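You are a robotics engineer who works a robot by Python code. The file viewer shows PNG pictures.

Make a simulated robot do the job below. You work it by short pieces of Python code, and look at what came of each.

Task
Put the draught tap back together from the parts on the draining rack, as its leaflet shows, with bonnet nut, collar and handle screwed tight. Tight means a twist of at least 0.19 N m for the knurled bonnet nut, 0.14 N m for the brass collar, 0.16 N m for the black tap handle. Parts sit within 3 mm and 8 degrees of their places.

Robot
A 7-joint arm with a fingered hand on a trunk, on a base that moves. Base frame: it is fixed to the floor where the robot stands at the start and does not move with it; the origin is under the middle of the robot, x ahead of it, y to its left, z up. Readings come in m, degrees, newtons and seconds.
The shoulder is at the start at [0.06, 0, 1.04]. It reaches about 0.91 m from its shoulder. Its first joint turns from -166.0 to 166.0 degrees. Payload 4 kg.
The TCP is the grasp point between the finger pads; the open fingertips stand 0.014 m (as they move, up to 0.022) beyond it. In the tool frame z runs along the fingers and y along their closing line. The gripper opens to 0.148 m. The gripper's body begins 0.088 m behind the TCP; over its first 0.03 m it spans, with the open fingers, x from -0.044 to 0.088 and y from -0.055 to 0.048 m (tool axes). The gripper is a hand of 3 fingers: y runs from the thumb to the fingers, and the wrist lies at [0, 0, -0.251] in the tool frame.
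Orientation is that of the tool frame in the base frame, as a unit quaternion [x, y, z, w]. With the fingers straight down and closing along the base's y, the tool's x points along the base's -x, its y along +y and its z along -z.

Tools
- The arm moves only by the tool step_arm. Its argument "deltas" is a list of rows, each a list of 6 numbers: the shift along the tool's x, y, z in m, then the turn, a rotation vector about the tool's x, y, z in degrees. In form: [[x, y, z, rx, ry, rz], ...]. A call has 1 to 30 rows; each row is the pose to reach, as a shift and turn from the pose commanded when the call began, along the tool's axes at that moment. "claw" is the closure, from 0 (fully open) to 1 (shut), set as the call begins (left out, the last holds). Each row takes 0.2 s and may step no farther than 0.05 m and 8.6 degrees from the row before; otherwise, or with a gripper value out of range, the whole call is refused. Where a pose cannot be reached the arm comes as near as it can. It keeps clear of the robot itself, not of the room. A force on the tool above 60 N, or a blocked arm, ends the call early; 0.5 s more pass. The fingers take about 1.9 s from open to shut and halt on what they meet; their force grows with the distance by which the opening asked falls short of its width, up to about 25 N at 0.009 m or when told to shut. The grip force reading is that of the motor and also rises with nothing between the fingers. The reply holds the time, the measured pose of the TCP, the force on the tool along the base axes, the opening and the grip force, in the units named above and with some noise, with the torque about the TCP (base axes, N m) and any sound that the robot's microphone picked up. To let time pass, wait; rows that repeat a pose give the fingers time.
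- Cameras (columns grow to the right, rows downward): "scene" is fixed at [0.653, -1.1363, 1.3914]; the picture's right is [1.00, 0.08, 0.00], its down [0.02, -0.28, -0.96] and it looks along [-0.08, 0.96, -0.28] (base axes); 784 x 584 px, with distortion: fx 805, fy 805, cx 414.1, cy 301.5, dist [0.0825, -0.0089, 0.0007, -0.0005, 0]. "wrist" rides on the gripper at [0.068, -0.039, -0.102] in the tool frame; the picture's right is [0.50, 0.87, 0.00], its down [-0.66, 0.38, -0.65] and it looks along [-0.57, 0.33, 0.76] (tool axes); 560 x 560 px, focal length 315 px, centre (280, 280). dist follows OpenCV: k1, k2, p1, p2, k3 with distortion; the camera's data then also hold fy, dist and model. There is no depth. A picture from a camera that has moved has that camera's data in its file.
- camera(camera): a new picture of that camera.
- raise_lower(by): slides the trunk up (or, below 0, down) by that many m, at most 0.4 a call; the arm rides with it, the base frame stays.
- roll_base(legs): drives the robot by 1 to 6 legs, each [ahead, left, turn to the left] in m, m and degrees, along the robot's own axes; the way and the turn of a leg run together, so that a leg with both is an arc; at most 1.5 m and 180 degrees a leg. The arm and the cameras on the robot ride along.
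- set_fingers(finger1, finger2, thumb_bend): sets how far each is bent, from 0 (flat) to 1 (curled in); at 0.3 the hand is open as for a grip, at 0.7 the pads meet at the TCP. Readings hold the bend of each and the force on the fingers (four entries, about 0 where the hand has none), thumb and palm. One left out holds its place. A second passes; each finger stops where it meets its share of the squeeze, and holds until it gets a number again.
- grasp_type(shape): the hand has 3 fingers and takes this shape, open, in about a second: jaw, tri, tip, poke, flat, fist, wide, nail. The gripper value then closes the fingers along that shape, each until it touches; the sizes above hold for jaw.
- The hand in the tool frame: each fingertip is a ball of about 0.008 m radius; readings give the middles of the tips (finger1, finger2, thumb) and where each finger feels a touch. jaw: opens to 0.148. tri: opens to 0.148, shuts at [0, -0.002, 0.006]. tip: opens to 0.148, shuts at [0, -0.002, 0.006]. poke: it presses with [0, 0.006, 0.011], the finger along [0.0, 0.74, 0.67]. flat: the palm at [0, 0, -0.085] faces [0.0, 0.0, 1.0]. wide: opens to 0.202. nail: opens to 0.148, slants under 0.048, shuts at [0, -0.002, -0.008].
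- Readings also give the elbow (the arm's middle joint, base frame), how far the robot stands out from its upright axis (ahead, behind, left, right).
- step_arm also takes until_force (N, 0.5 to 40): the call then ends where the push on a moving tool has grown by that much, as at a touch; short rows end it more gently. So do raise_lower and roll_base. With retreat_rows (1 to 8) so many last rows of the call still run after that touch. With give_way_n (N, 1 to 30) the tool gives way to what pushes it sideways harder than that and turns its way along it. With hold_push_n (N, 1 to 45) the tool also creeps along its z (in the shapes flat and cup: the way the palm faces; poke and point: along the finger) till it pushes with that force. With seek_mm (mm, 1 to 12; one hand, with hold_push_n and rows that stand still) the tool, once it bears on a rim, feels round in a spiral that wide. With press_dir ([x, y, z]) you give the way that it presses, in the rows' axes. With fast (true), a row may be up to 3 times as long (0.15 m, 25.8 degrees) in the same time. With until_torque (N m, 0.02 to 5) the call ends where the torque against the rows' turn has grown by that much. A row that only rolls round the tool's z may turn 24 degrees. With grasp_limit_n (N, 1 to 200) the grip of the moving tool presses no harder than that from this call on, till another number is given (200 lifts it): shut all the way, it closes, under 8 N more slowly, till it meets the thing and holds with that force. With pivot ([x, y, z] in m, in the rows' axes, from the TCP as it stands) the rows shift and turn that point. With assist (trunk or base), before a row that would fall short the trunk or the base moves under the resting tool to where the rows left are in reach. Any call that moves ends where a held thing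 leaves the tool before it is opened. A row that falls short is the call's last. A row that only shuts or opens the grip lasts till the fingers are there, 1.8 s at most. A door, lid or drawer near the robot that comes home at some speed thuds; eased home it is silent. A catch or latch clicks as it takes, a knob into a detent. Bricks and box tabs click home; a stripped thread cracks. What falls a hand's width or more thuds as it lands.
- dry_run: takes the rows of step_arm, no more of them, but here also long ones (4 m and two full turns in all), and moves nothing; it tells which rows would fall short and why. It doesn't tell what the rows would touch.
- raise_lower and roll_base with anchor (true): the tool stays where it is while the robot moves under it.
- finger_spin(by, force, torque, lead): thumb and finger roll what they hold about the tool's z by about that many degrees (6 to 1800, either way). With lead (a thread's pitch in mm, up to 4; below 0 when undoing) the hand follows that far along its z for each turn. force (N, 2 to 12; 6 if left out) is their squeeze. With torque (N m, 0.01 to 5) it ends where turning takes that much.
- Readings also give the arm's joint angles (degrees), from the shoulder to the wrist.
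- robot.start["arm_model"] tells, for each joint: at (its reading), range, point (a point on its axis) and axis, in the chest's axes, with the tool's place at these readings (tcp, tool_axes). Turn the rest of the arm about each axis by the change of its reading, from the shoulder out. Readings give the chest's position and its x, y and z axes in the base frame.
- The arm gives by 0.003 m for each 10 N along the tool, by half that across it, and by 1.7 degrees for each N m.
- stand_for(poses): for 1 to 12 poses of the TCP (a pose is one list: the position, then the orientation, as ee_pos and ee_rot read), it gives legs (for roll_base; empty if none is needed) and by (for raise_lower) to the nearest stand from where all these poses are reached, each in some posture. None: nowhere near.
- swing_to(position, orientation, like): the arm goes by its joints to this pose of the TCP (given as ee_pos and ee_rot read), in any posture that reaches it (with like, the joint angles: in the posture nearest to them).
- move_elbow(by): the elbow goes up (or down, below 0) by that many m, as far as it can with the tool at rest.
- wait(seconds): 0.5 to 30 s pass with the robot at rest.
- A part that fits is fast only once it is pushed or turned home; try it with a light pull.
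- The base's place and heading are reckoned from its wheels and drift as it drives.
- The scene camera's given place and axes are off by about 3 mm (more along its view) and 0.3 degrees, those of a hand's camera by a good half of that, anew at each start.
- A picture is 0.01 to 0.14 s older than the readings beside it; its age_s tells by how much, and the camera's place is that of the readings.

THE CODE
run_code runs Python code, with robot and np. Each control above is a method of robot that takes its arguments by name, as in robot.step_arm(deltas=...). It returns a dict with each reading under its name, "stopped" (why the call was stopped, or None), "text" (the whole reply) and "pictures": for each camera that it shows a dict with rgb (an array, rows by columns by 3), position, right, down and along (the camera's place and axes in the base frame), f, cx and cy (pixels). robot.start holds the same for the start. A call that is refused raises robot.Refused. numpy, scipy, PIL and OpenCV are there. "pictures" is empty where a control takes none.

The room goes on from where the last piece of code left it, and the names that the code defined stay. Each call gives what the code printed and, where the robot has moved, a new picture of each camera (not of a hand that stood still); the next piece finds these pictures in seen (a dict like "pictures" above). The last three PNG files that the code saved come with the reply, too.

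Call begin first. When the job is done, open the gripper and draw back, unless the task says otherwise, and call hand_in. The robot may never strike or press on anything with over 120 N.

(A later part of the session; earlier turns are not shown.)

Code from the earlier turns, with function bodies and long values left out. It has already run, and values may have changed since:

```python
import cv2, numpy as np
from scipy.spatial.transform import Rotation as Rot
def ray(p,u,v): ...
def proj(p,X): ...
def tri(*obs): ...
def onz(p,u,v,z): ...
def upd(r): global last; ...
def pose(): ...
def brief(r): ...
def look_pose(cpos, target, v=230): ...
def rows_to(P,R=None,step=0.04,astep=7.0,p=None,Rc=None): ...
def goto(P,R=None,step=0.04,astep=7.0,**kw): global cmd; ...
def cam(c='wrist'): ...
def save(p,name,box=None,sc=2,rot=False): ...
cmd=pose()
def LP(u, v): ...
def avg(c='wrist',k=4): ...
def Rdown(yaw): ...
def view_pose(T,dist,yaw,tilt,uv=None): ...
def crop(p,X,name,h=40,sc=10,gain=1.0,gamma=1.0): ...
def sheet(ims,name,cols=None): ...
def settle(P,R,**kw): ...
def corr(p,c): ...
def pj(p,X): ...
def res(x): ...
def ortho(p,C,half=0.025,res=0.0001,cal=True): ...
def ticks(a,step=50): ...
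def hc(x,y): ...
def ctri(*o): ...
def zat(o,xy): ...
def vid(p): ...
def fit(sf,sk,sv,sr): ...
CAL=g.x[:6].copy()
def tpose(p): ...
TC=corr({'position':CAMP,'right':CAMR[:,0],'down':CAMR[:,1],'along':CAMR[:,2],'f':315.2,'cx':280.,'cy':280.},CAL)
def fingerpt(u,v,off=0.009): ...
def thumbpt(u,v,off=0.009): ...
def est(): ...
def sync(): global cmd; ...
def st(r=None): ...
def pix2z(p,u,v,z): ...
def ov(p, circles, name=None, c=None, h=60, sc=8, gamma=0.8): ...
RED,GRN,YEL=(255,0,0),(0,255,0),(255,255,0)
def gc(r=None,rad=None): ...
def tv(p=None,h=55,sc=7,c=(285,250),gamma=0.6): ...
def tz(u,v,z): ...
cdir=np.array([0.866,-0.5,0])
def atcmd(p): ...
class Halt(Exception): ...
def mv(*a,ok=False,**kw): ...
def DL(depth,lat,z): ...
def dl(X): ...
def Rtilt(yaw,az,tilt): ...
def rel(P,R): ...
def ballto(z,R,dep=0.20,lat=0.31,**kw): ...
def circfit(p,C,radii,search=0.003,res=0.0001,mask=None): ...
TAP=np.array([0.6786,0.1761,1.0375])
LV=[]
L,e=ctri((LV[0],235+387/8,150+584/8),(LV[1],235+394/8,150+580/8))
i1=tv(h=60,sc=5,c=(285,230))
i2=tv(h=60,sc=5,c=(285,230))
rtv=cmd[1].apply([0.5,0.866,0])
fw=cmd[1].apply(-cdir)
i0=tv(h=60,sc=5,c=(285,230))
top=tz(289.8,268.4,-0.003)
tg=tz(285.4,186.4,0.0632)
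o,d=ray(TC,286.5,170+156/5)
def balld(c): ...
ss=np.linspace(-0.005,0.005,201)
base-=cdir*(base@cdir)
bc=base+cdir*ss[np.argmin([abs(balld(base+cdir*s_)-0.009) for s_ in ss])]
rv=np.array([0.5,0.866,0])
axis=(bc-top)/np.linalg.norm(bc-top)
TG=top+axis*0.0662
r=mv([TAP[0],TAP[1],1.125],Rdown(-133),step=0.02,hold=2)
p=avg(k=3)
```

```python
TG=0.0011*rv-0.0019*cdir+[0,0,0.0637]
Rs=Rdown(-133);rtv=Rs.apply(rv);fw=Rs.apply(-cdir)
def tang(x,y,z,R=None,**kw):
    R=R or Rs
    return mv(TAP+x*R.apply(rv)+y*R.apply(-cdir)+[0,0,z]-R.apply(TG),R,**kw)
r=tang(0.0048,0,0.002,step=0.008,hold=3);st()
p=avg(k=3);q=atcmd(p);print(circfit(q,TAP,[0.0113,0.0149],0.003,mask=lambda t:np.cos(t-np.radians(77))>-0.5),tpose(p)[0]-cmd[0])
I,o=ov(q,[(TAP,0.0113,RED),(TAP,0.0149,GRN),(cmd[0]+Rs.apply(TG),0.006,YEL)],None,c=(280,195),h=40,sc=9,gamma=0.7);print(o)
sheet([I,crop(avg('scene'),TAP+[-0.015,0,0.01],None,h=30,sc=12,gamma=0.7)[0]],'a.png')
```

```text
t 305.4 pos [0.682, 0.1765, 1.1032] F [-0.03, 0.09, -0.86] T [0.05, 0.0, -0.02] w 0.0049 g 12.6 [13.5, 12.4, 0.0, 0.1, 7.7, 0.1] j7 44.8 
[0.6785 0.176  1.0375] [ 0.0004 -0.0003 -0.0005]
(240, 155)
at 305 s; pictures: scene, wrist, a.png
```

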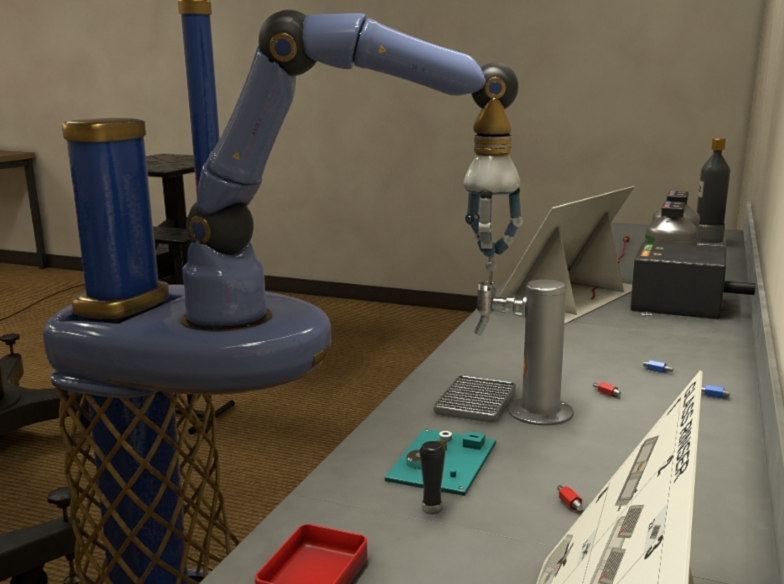

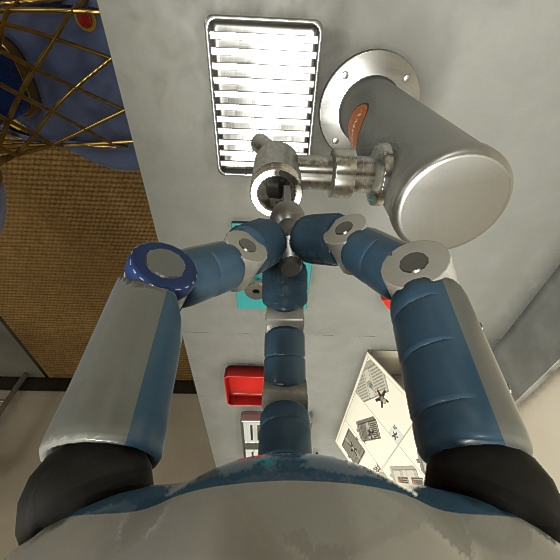

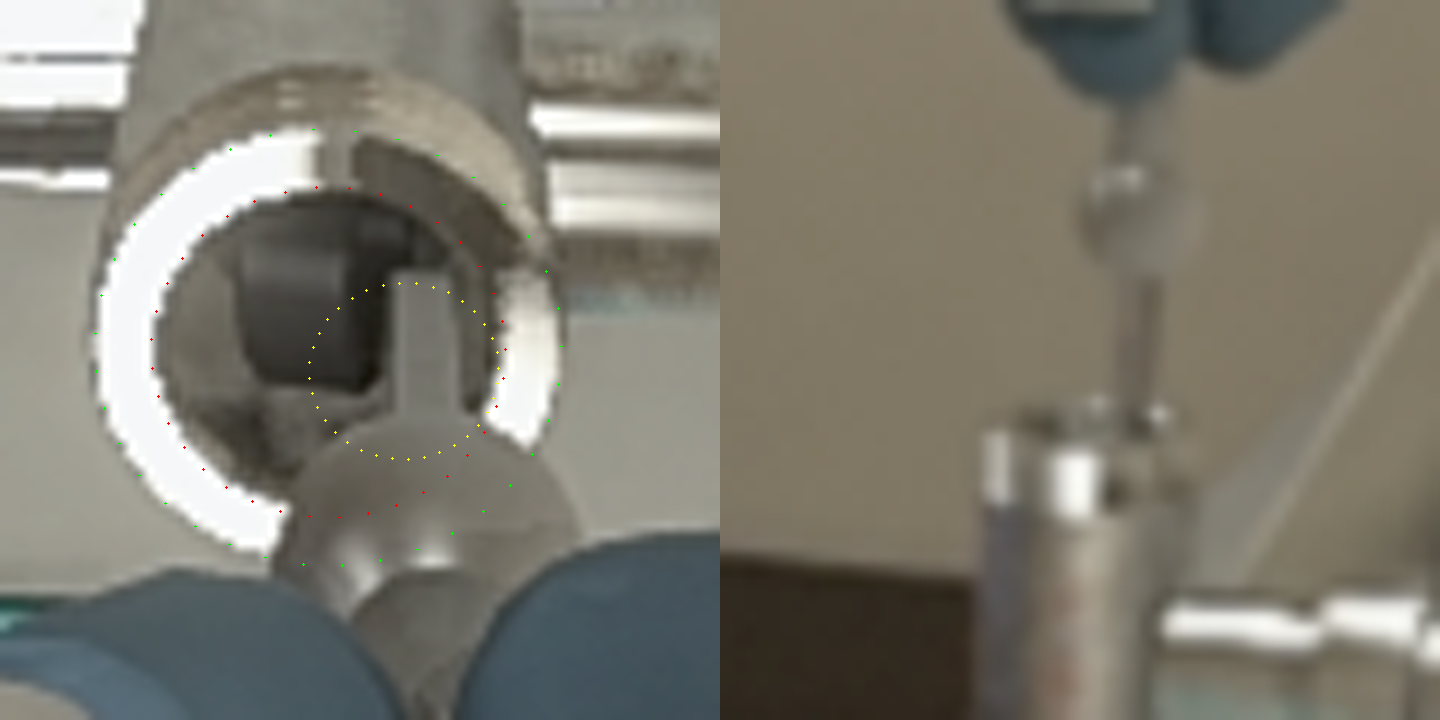

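```python
TG=0.0020*rv-0.0012*cdir+[0,0,0.0637]
r=tang(0.0048,0,0.001,hold=1)
r=tang(0.0048,0,-0.014,step=0.002,hold=1,until_force=1.5);st()
ims=[tv(h=40,sc=6,c=(285,205),gamma=0.7)]
r=tang(0.0,0,-0.014,step=0.001,hold=1);st()
ims.append(tv(h=40,sc=6,c=(285,205),gamma=0.7))
r=tang(-0.0045,0,-0.014,step=0.001,hold=2);st()
ims.append(tv(h=40,sc=6,c=(285,205),gamma=0.7))
r=tang(-0.002,0,-0.012,step=0.002)
r=tang(-0.002,0,0.025,step=0.008,hold=2);st()
ims.append(tv(h=40,sc=6,c=(285,185),gamma=0.7))
sheet(ims,'a.png')
```

```text
t 307.9 pos [0.6818, 0.1754, 1.0871] F [-1.0, -0.7, -0.5] T [0.02, 0.02, 0.01] w 0.0055 g 12.4 [13.4, 12.4, 0.0, 0.0, 7.4, 0.1] j7 45.0 
t 309.3 pos [0.6772, 0.177, 1.0865] F [0.7, 0.7, -0.5] T [-0.02, -0.02, 0.0] w 0.0056 g 12.0 [13.7, 12.4, 0.0, 0.0, 7.1, 0.0] j7 44.9 
t 310.7 pos [0.673, 0.177, 1.085] F [-0.04, 0.1, -0.42] T [0.02, -0.01, -0.03] w 0.0051 g 11.7 [13.4, 12.0, 0.0, 0.0, 6.6, 0.1] j7 44.8 
t 312.9 pos [0.6752, 0.1773, 1.1258] F [0.02, -0.54, -0.35] T [0.02, 0.02, 0.01] w 0.0051 g 11.8 [12.9, 12.2, 0.0, 0.1, 6.7, 0.0] j7 44.1
at 313 s; pictures: scene, wrist, a.png
```

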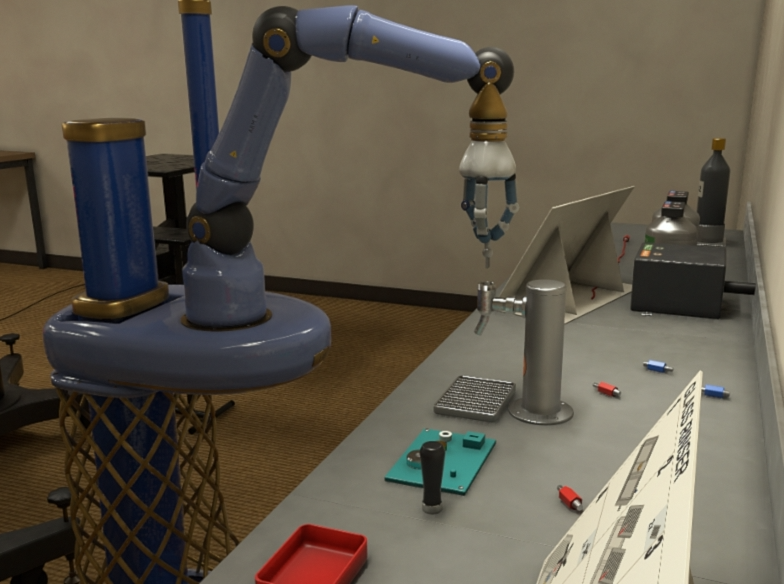

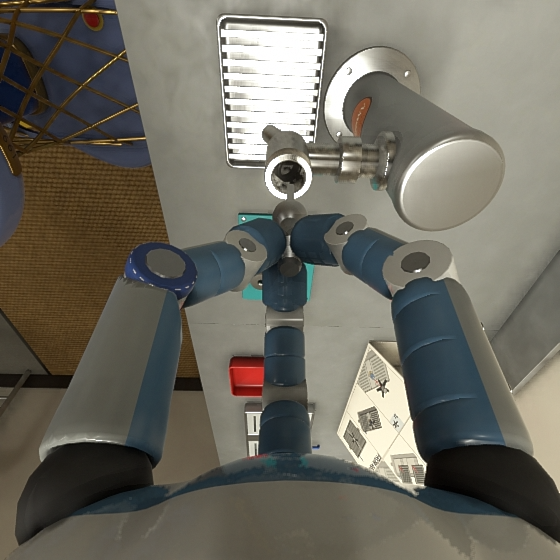

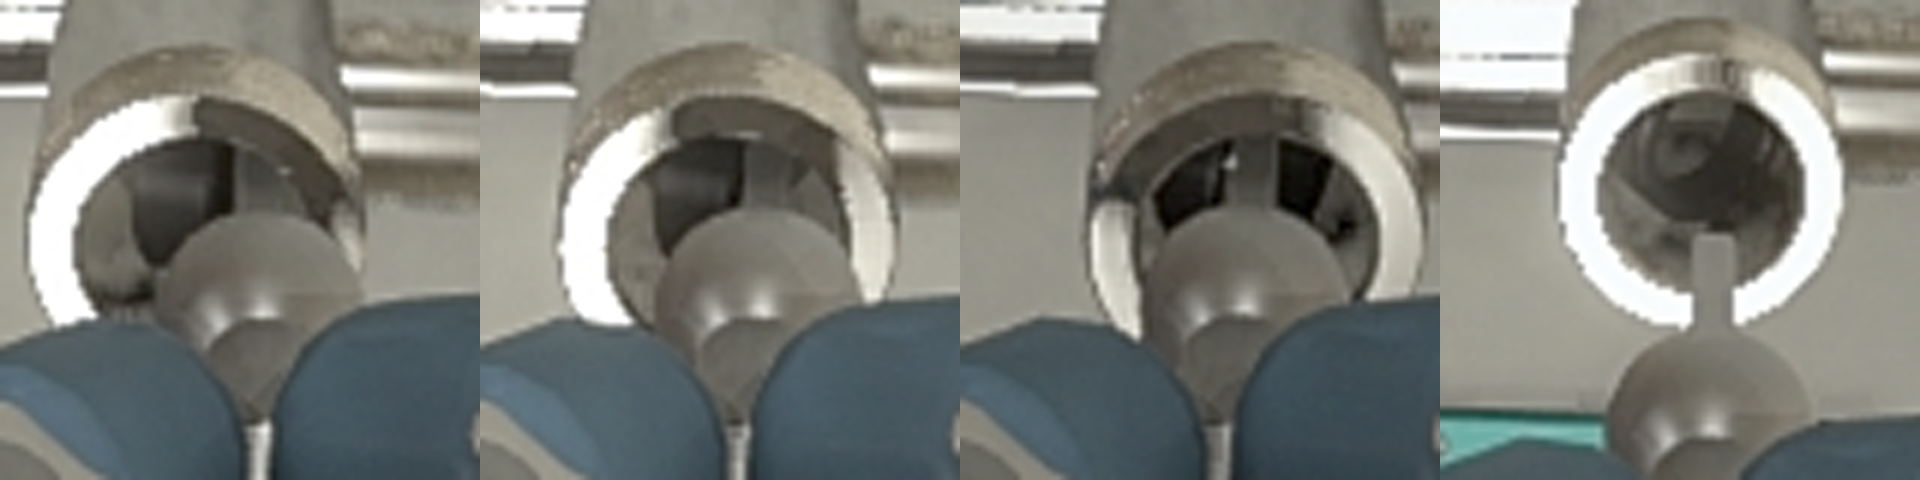

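```python
r=mv(TAP+0.066*fw+[0,0,0.088],step=0.02)
r=mv(TAP+0.066*fw+[0,0,0.06],step=0.02,hold=2);st()
p=avg(k=4);q=atcmd(p)
a=ortho(q,TAP-[0,0,0.018],0.018,0.00005)
sheet([ticks(a,100),tv(p,h=60,sc=6,c=(285,225))],'a.png')
```

```text
t 315.0 pos [0.6626, 0.111, 1.0969] F [0.14, -0.27, -0.94] T [-0.01, 0.02, 0.02] w 0.0051 g 11.7 [13.3, 12.9, 0.1, 0.1, 6.8, 0.0] j7 35.3
at 315 s; pictures: scene, wrist, a.png
```

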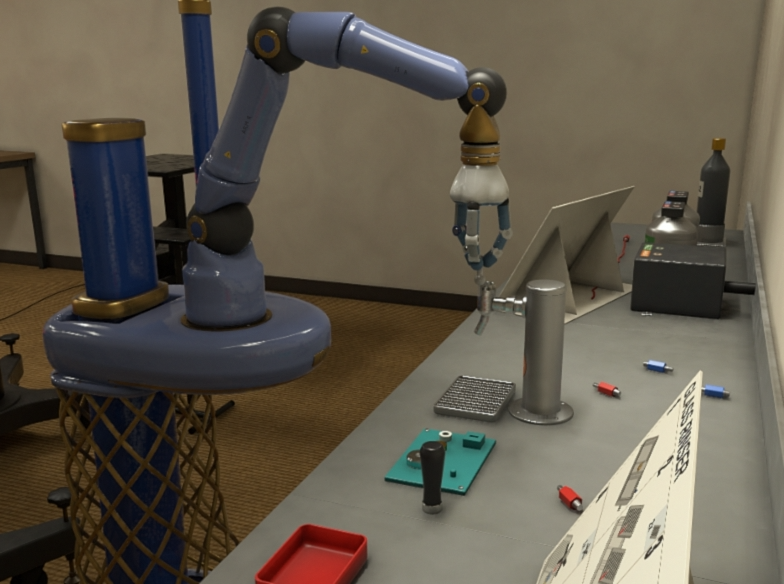

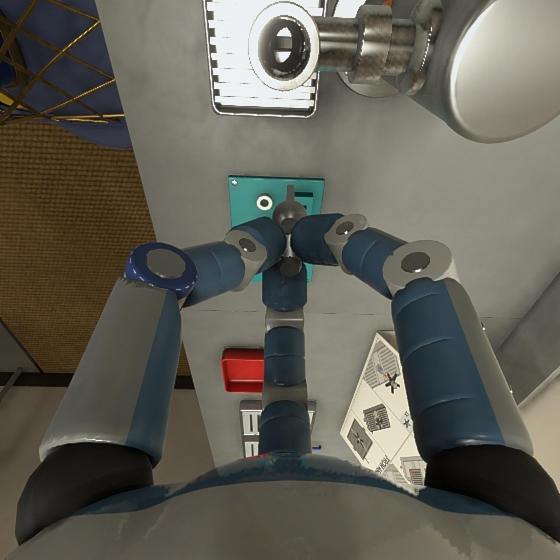

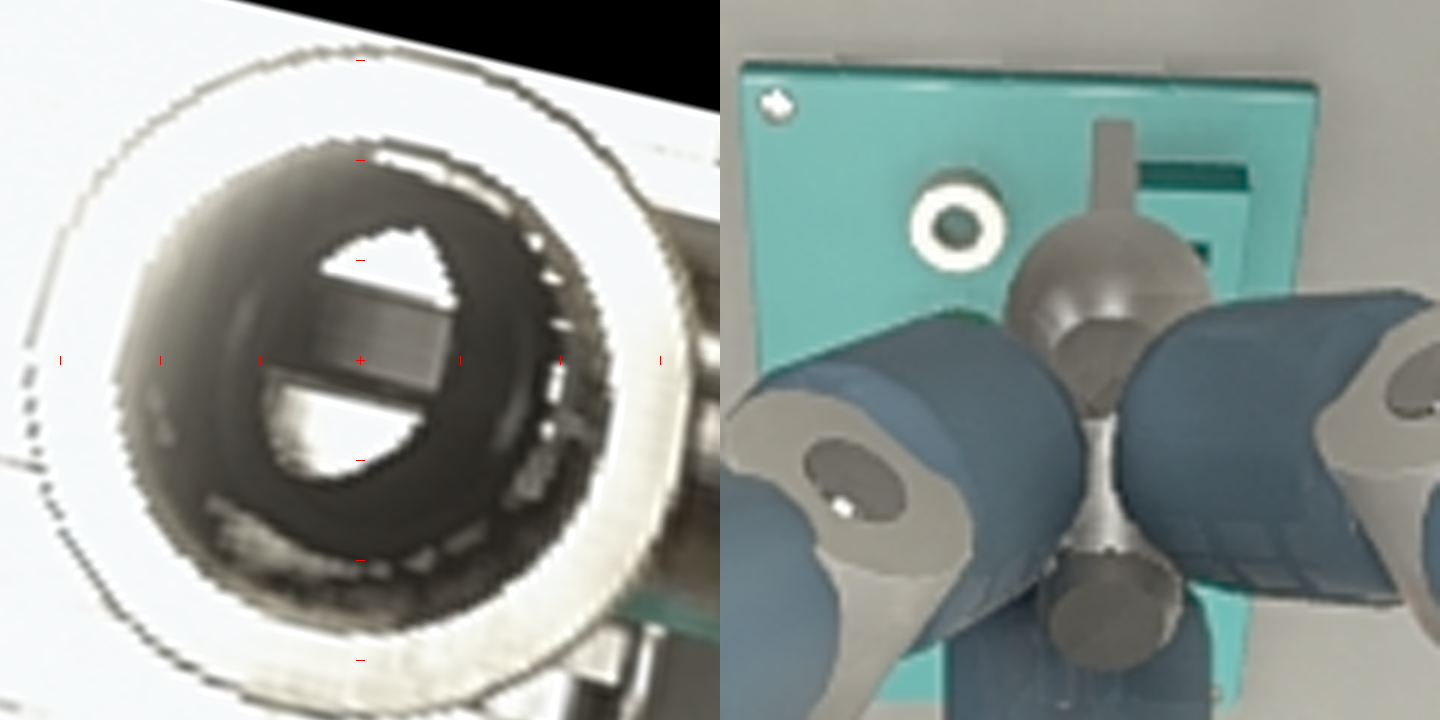

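```python
def tang_meas(u,v):
    X=tz(u,v,0.0637);return X-0.006*cdir
TG=tang_meas(290.5,185.0);print(TG@rv,TG@cdir)
r=mv(d=[0,0,0.02])
Rs=Rdown(-45.2);rtv=Rs.apply(rv);fw=Rs.apply(-cdir)
r=tang(0,-0.002,0.016,step=0.02)
r=tang(0,-0.002,0.002,step=0.008,hold=3);st()
p=avg(k=3);q=atcmd(p);print(circfit(q,TAP,[0.0113,0.0149],0.003,mask=lambda t:np.cos(t-np.radians(165))>-0.5),tpose(p)[0]-cmd[0])
I,o=ov(q,[(TAP,0.0113,RED),(TAP,0.0149,GRN),(cmd[0]+Rs.apply(TG),0.006,YEL)],None,c=(285,195),h=40,sc=9,gamma=0.7);print(o)
sheet([I,crop(avg('scene'),TAP+[-0.015,0,0.01],None,h=30,sc=12,gamma=0.7)[0]],'a.png')
```

```text
0.003977150223843563 -0.001076016163552916
t 320.2 pos [0.674, 0.1728, 1.1027] F [0.13, -0.26, -0.65] T [0.0, -0.02, -0.02] w 0.0049 g 12.3 [12.9, 12.3, 0.1, 0.1, 6.9, 0.0] j7 -38.7 
[0.6796 0.1761 1.0375] [ 0.0004  0.0012 -0.0006]
(245, 155)
at 320 s; pictures: scene, wrist, a.png
```

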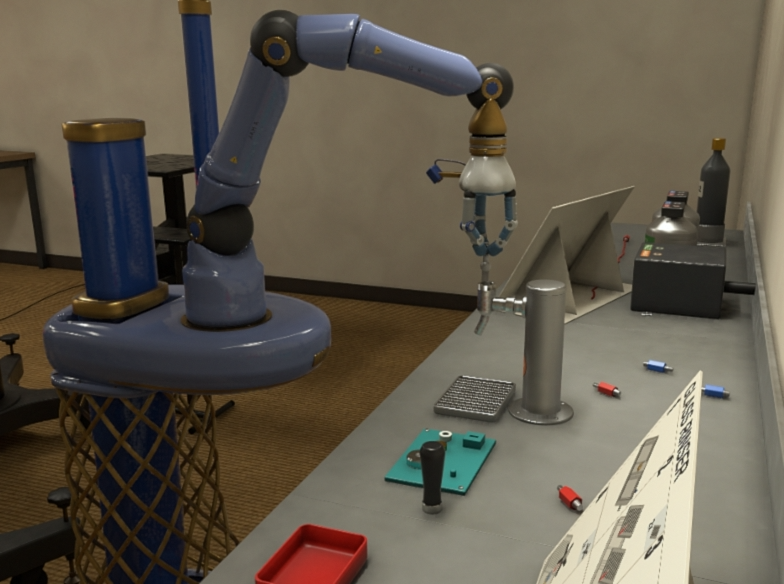

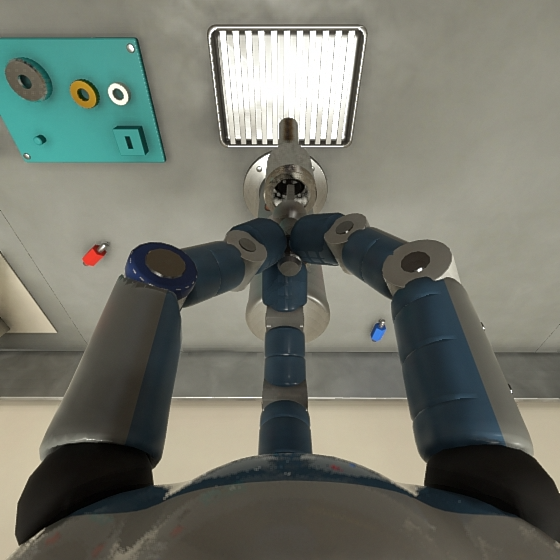

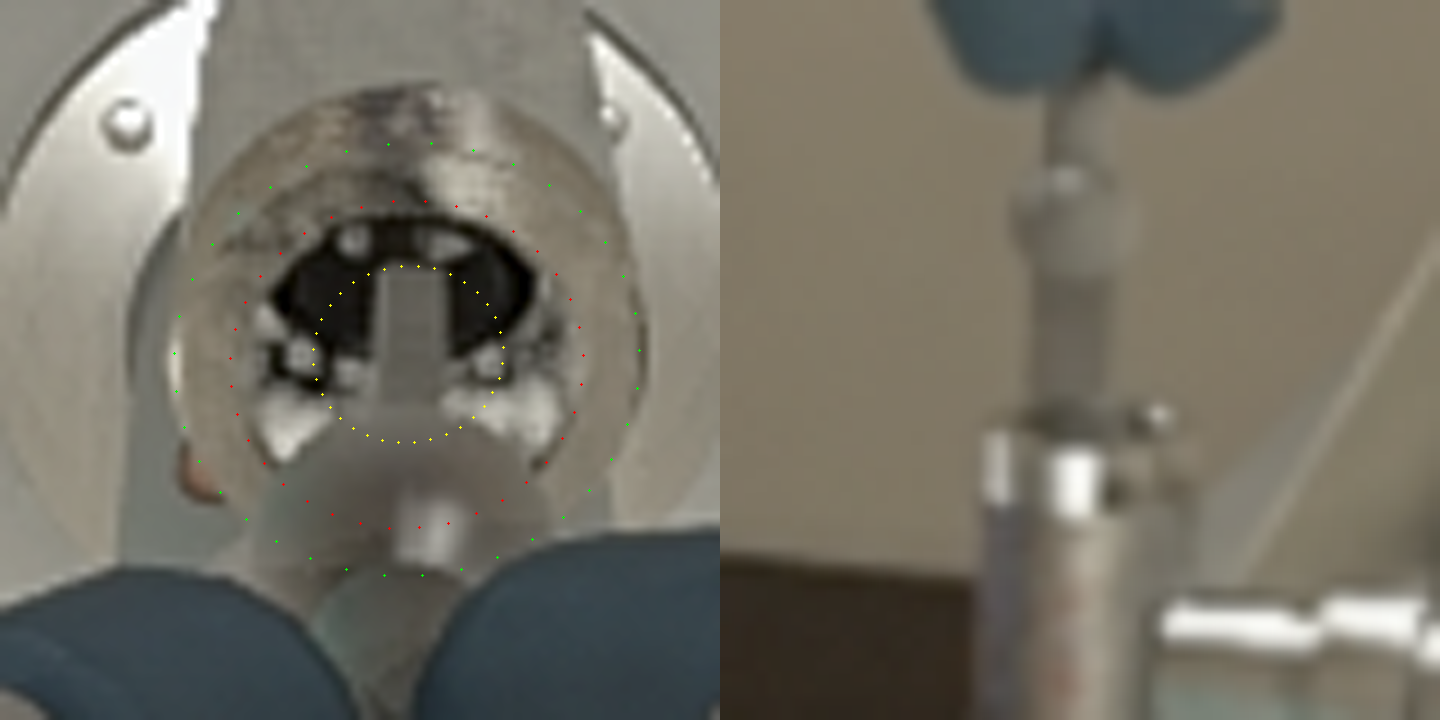

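```python
r=tang(0,-0.002,-0.009,step=0.003)
r=tang(0,-0.002,-0.022,step=0.0008,until_force=2.5,ok=True,hold=1);st()
print('tang depth',(cmd[0]+cmd[1].apply(TG)-TAP))
ims=[tv(h=40,sc=9,c=(285,210),gamma=0.7)]
r=tang(0,-0.002,0.02,step=0.008)
r=mv(TAP-0.0*fw+[0,0,0.088],Rdown(-110),step=0.02)
fw2=cmd[1].apply(-cdir)
r=mv(TAP+0.066*fw2+[0,0,0.088],step=0.02)
r=mv(TAP+0.066*fw2+[0,0,0.068],step=0.02,hold=2);st()
p=avg(k=4);q=atcmd(p)
a=ortho(q,TAP-[0,0,0.021],0.018,0.00005)
sheet(ims+[ticks(a,100),tv(p,h=40,sc=9,c=(285,210))],'a.png')
```

```text
STOP stopped in row 10: the force on the tool changed by as much as was asked; the commanded pose now lies on the row's line, as far along as the tool got
t 323.9 pos [0.6743, 0.1726, 1.0875] F [0.7, -0.2, 2.1] T [0.05, -0.01, -0.01] w 0.0049 g 12.5 [13.4, 12.6, 0.0, 0.0, 6.8, 0.0] j7 -38.4 
tang depth [-0.0014 -0.0004 -0.0137]
t 330.5 pos [0.6891, 0.1105, 1.1043] F [-0.02, 0.07, -0.71] T [0.0, 0.03, 0.01] w 0.0048 g 12.2 [13.0, 12.3, 0.0, 0.0, 6.7, 0.0] j7 14.1
at 330 s; pictures: scene, wrist
```

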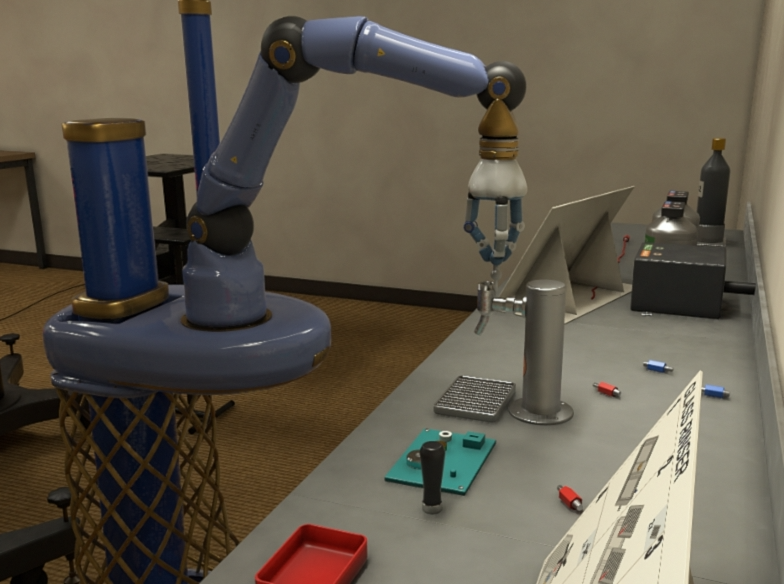

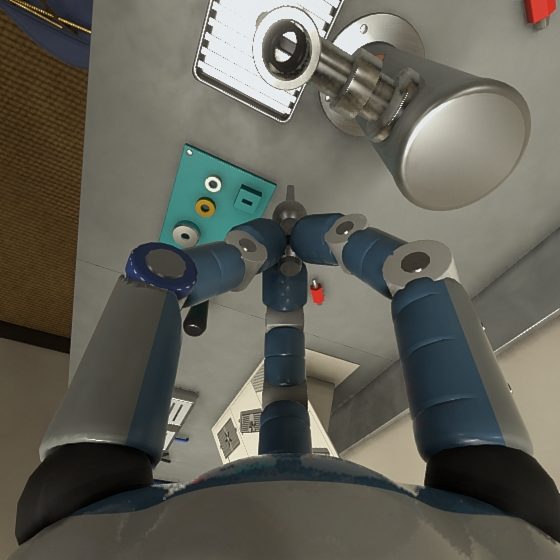

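View /workdir/runs/start0/a.png

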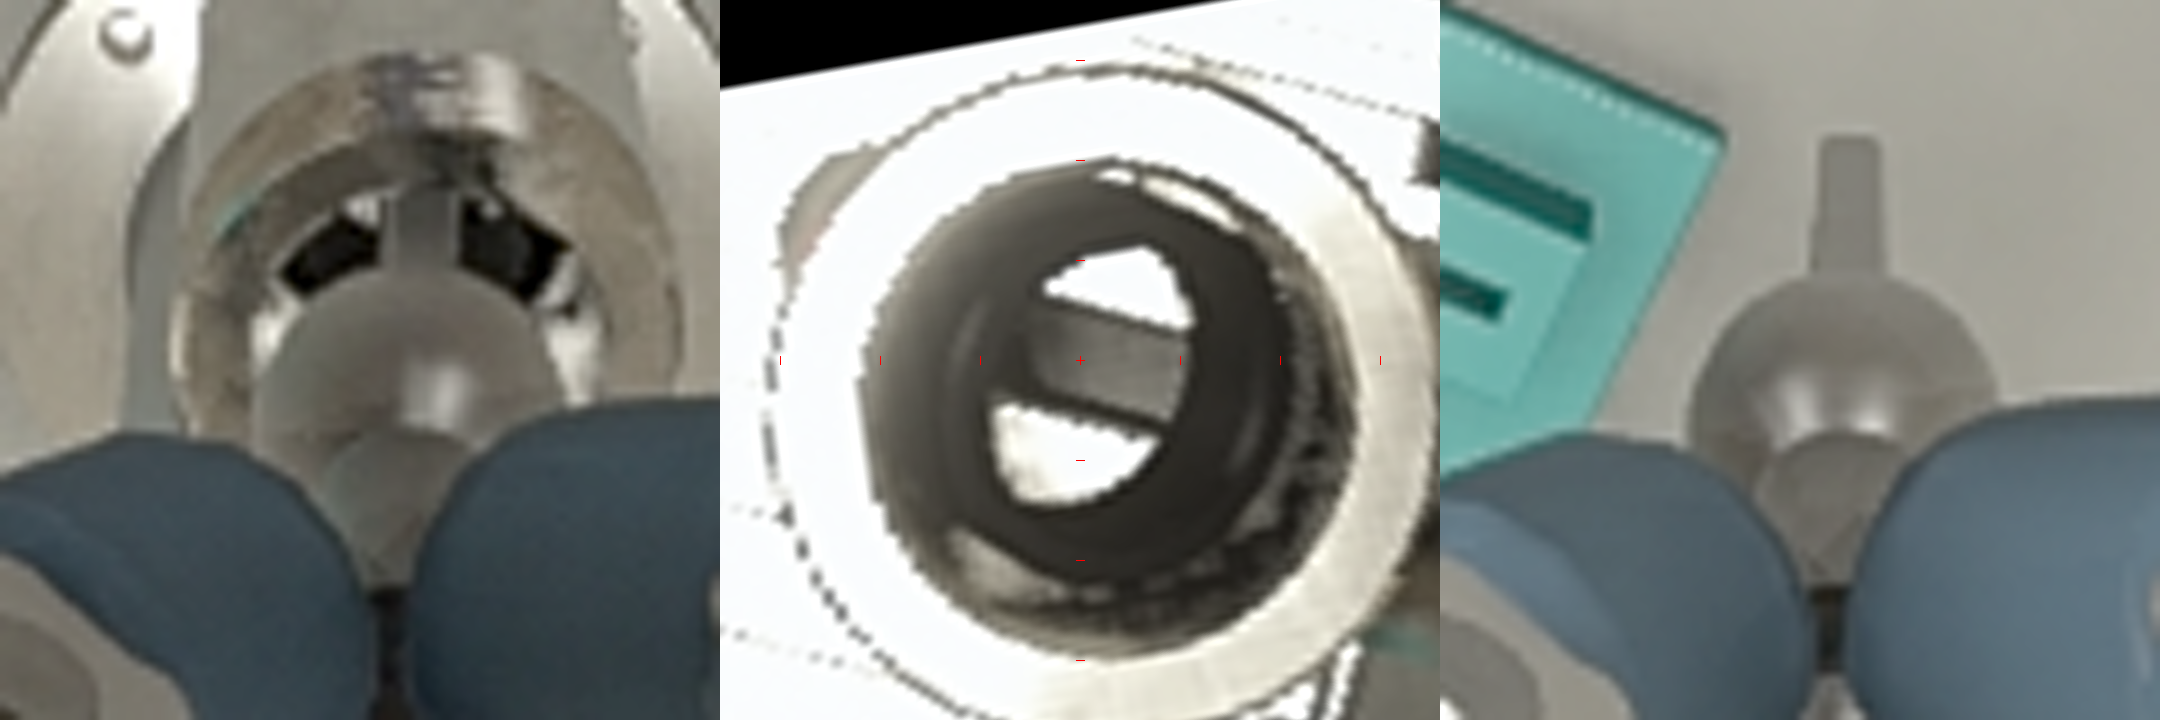

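```python
TG=tang_meas(245+(1851-1440)/9,170+135/9);print(TG@rv,TG@cdir)
def press(yaw,y=-0.0028,F=4,zmax=-0.022):
    global Rs
    Rs=Rdown(yaw)
    tang(0,y,0.012,step=0.02)
    tang(0,y,-0.009,step=0.005,hold=1)
    r=tang(0,y,zmax,step=0.0008,until_force=F,ok=True,hold=1);st()
    print('tang',(cmd[0]+cmd[1].apply(TG)-TAP))
def peek(name='a.png',yaw=None):
    P=cmd[0].copy();P[2]=TAP[2]+0.08
    mv(P,step=0.008)
    R=Rdown(yaw) if yaw is not None else cmd[1]
    f2=R.apply(-cdir)
    mv(TAP+0.066*f2+[0,0,0.08],R,step=0.02)
    mv(TAP+0.066*f2+[0,0,0.068],step=0.02,hold=2);st()
    p=avg(k=4);q=atcmd(p)
    sheet([ticks(ortho(q,TAP-[0,0,0.021],0.018,0.00005),100),tv(p,h=40,sc=9,c=(285,210))],name)
    mv(d=[0,0,0.015])
r=mv(d=[0,0,0.015])
press(-115)
peek()
```

```text
0.0040698036806989255 -0.0010762326528191465
STOP stopped in row 12: the force on the tool changed by as much as was asked; the commanded pose now lies on the row's line, as far along as the tool got
t 337.1 pos [0.6744, 0.1803, 1.0851] F [0.8, 0.4, 1.3] T [-0.02, -0.01, 0.02] w 0.0053 g 12.8 [13.2, 12.1, 0.0, 0.0, 6.1, 0.0] j7 27.4 
tang [-0.0007  0.0037 -0.0155]
t 340.8 pos [0.6844, 0.1097, 1.1044] F [0.23, -0.24, -0.99] T [-0.02, -0.01, 0.0] w 0.0059 g 11.8 [13.2, 11.8, 0.0, 0.0, 6.1, 0.1] j7 18.9
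at 341 s; pictures: scene, wrist, a.png
```

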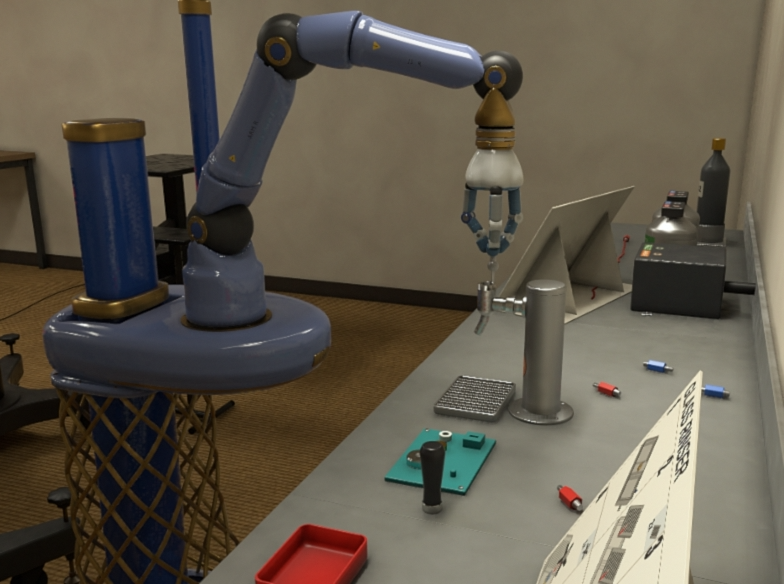

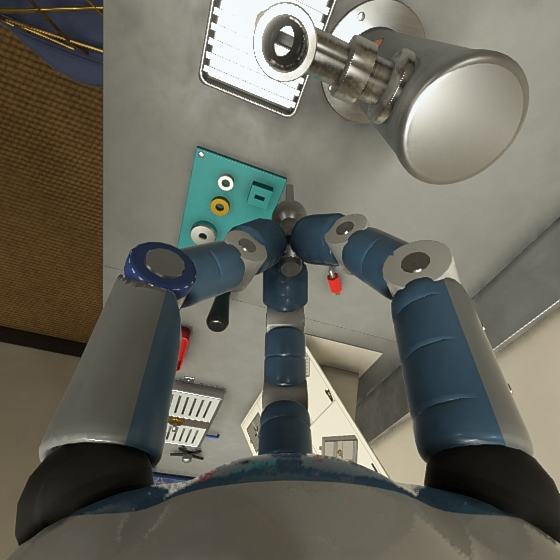

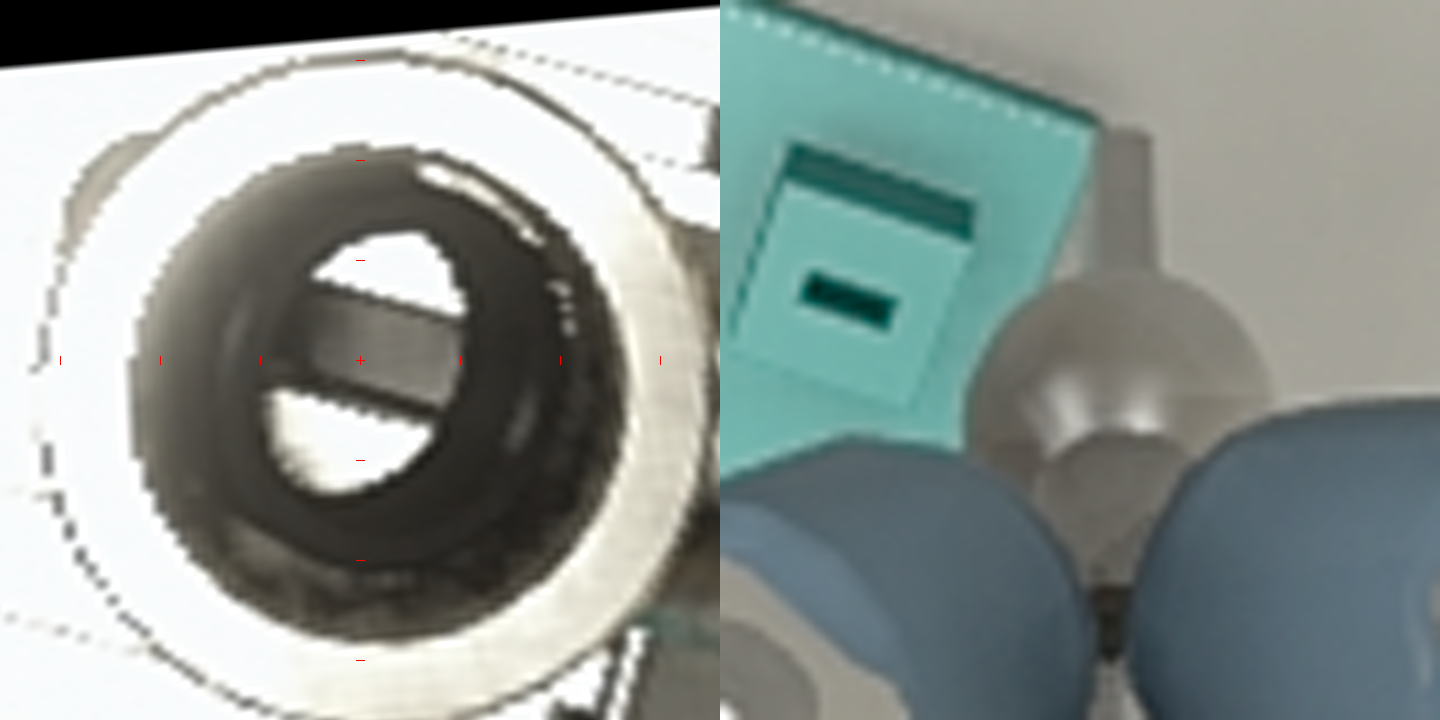

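```python
TG=tang_meas(245+(1124-720)/9,170+129/9);print(TG@rv,TG@cdir)
Rs=Rdown(-55)
tang(0,-0.0022,0.012,step=0.02)
tang(0,-0.0022,-0.011,step=0.005,hold=1)
r=tang(0,-0.0022,-0.022,step=0.0008,until_force=9,ok=True,hold=1);st()
print('tang',(cmd[0]+cmd[1].apply(TG)-TAP))
ims=[tv(h=50,sc=6,c=(285,225),gamma=0.7)]
r=upd(robot.wait(seconds=1));st()
sheet(ims,'a.png')
```

```text
0.00363028718984098 -0.000687070407059447
t 349.0 pos [0.6738, 0.1727, 1.0781] F [-0.4, -0.5, -0.6] T [0.01, 0.03, 0.02] w 0.0054 g 11.9 [13.4, 12.2, 0.1, 0.0, 6.1, 0.1] j7 -28.9 
tang [-0.002   0.0009 -0.022 ]
t 350.0 pos [0.6738, 0.1727, 1.0782] F [0.13, -0.24, -0.4] T [0.0, 0.0, 0.0] w 0.0054 g 11.6 [13.4, 12.1, 0.0, 0.0, 6.2, 0.1] j7 -28.9
at 350 s; pictures: scene, wrist, a.png
```

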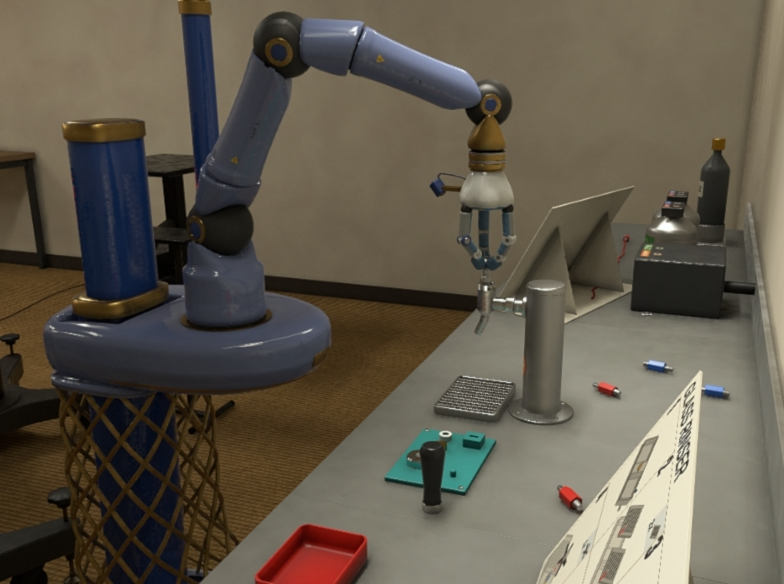

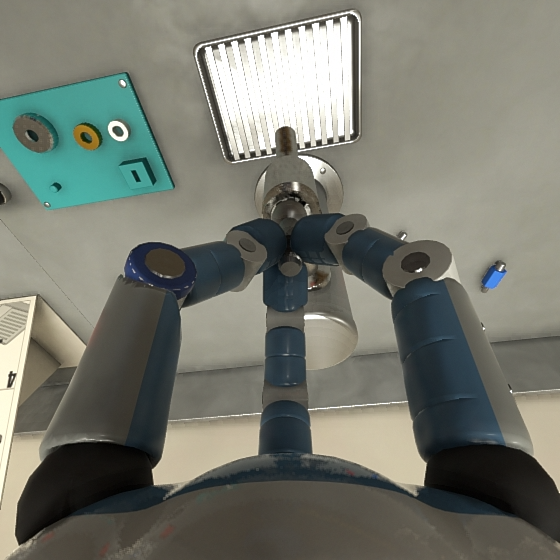

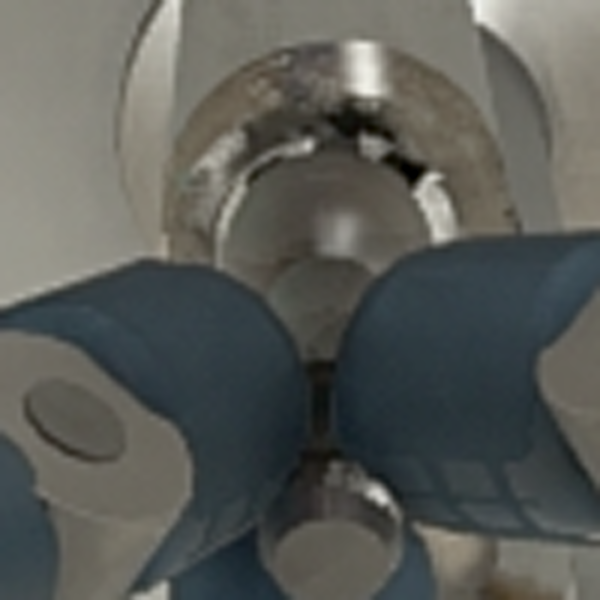

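```python
r=mv(d=[0,0,0.012],step=0.003)
peek(yaw=-70)
```

```text
t 355.2 pos [0.7284, 0.132, 1.1055] F [0.0, -0.03, -0.73] T [0.03, 0.01, 0.0] w 0.005 g 12.1 [13.4, 12.1, 0.1, 0.0, 6.2, 0.0] j7 -19.2
at 356 s; pictures: scene, wrist, a.png
```

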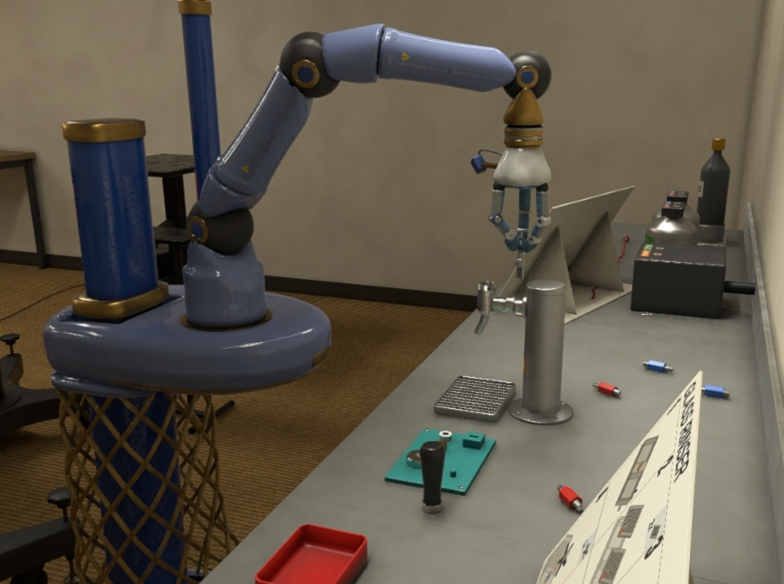

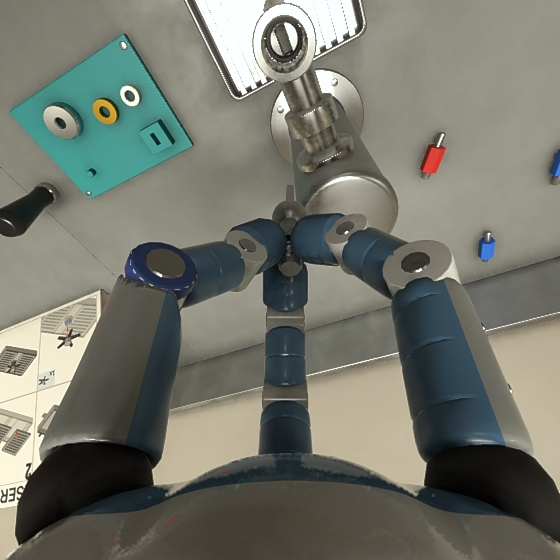

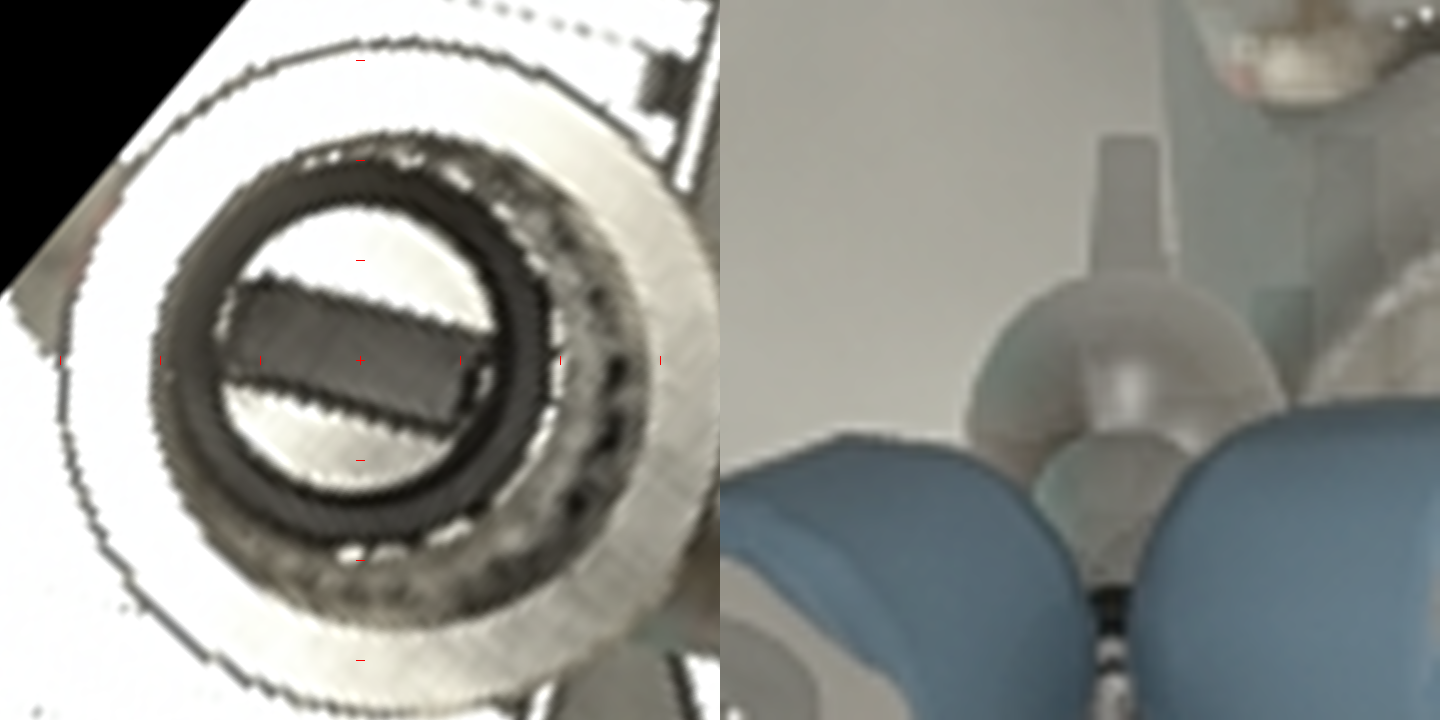

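```python
p=cam();I,o=ov(p,[],None,c=(288,228),h=50,sc=9,gamma=0.7);print(o)
TG=tang_meas(245+(1128-720)/9,170+134/9);print(TG@rv,TG@cdir)
top=tz(289.9,267.8,-0.003);print(top@rv,top@cdir)
ax=(TG-top)/np.linalg.norm(TG-top)
Rfix=Rot.from_rotvec(np.cross(ax,[0,0,1]));print(np.degrees(Rfix.as_rotvec()))
Rs=Rdown(-44.6)*Rfix
def tang(x,y,z,R=None,**kw):
    R=R or Rs
    a=R.apply(rv)*[1,1,0];b=R.apply(-cdir)*[1,1,0]
    return mv(TAP+x*a+y*b+[0,0,z]-R.apply(TG),R,**kw)
tang(0,0,0.018,step=0.02)
r=tang(0,0,0.0,step=0.006,hold=3);st()
p=avg(k=4);q=atcmd(p);cf=circfit(q,TAP,[0.0113,0.0149],0.003,mask=lambda t:np.cos(t-np.radians(165))>-0.5);print(cf,tpose(p)[0]-cmd[0])
I2,o=ov(q,[(cf,0.0113,RED),(cf,0.0149,GRN),(cf,0.0057,YEL)],None,c=(288,195),h=36,sc=12,gamma=0.7);print(o,pj(corr(q,CAL),cf))
sheet([I,I2],'a.png')
crop(avg('scene',8),TAP+[-0.015,0,0.012],'b.png',h=30,sc=14,gamma=0.7)
```

```text
(238, 178)
0.0038832466100634563 -0.0010110292767124582
0.0021331207482394266 -0.0006297693230497979
[ 1.4652 -0.4679  0.    ]
t 359.1 pos [0.6772, 0.1724, 1.101] F [0.0, -0.03, -0.6] T [0.01, 0.0, 0.0] w 0.0054 g 12.1 [13.8, 12.2, 0.0, 0.0, 6.2, 0.0] j7 -38.8 
[0.6791 0.1764 1.0375] [ 0.0015 -0.0004  0.0007]
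(252, 159) [[290.9447 194.9558]]
at 359 s; pictures: scene, wrist, a.png, b.png
```

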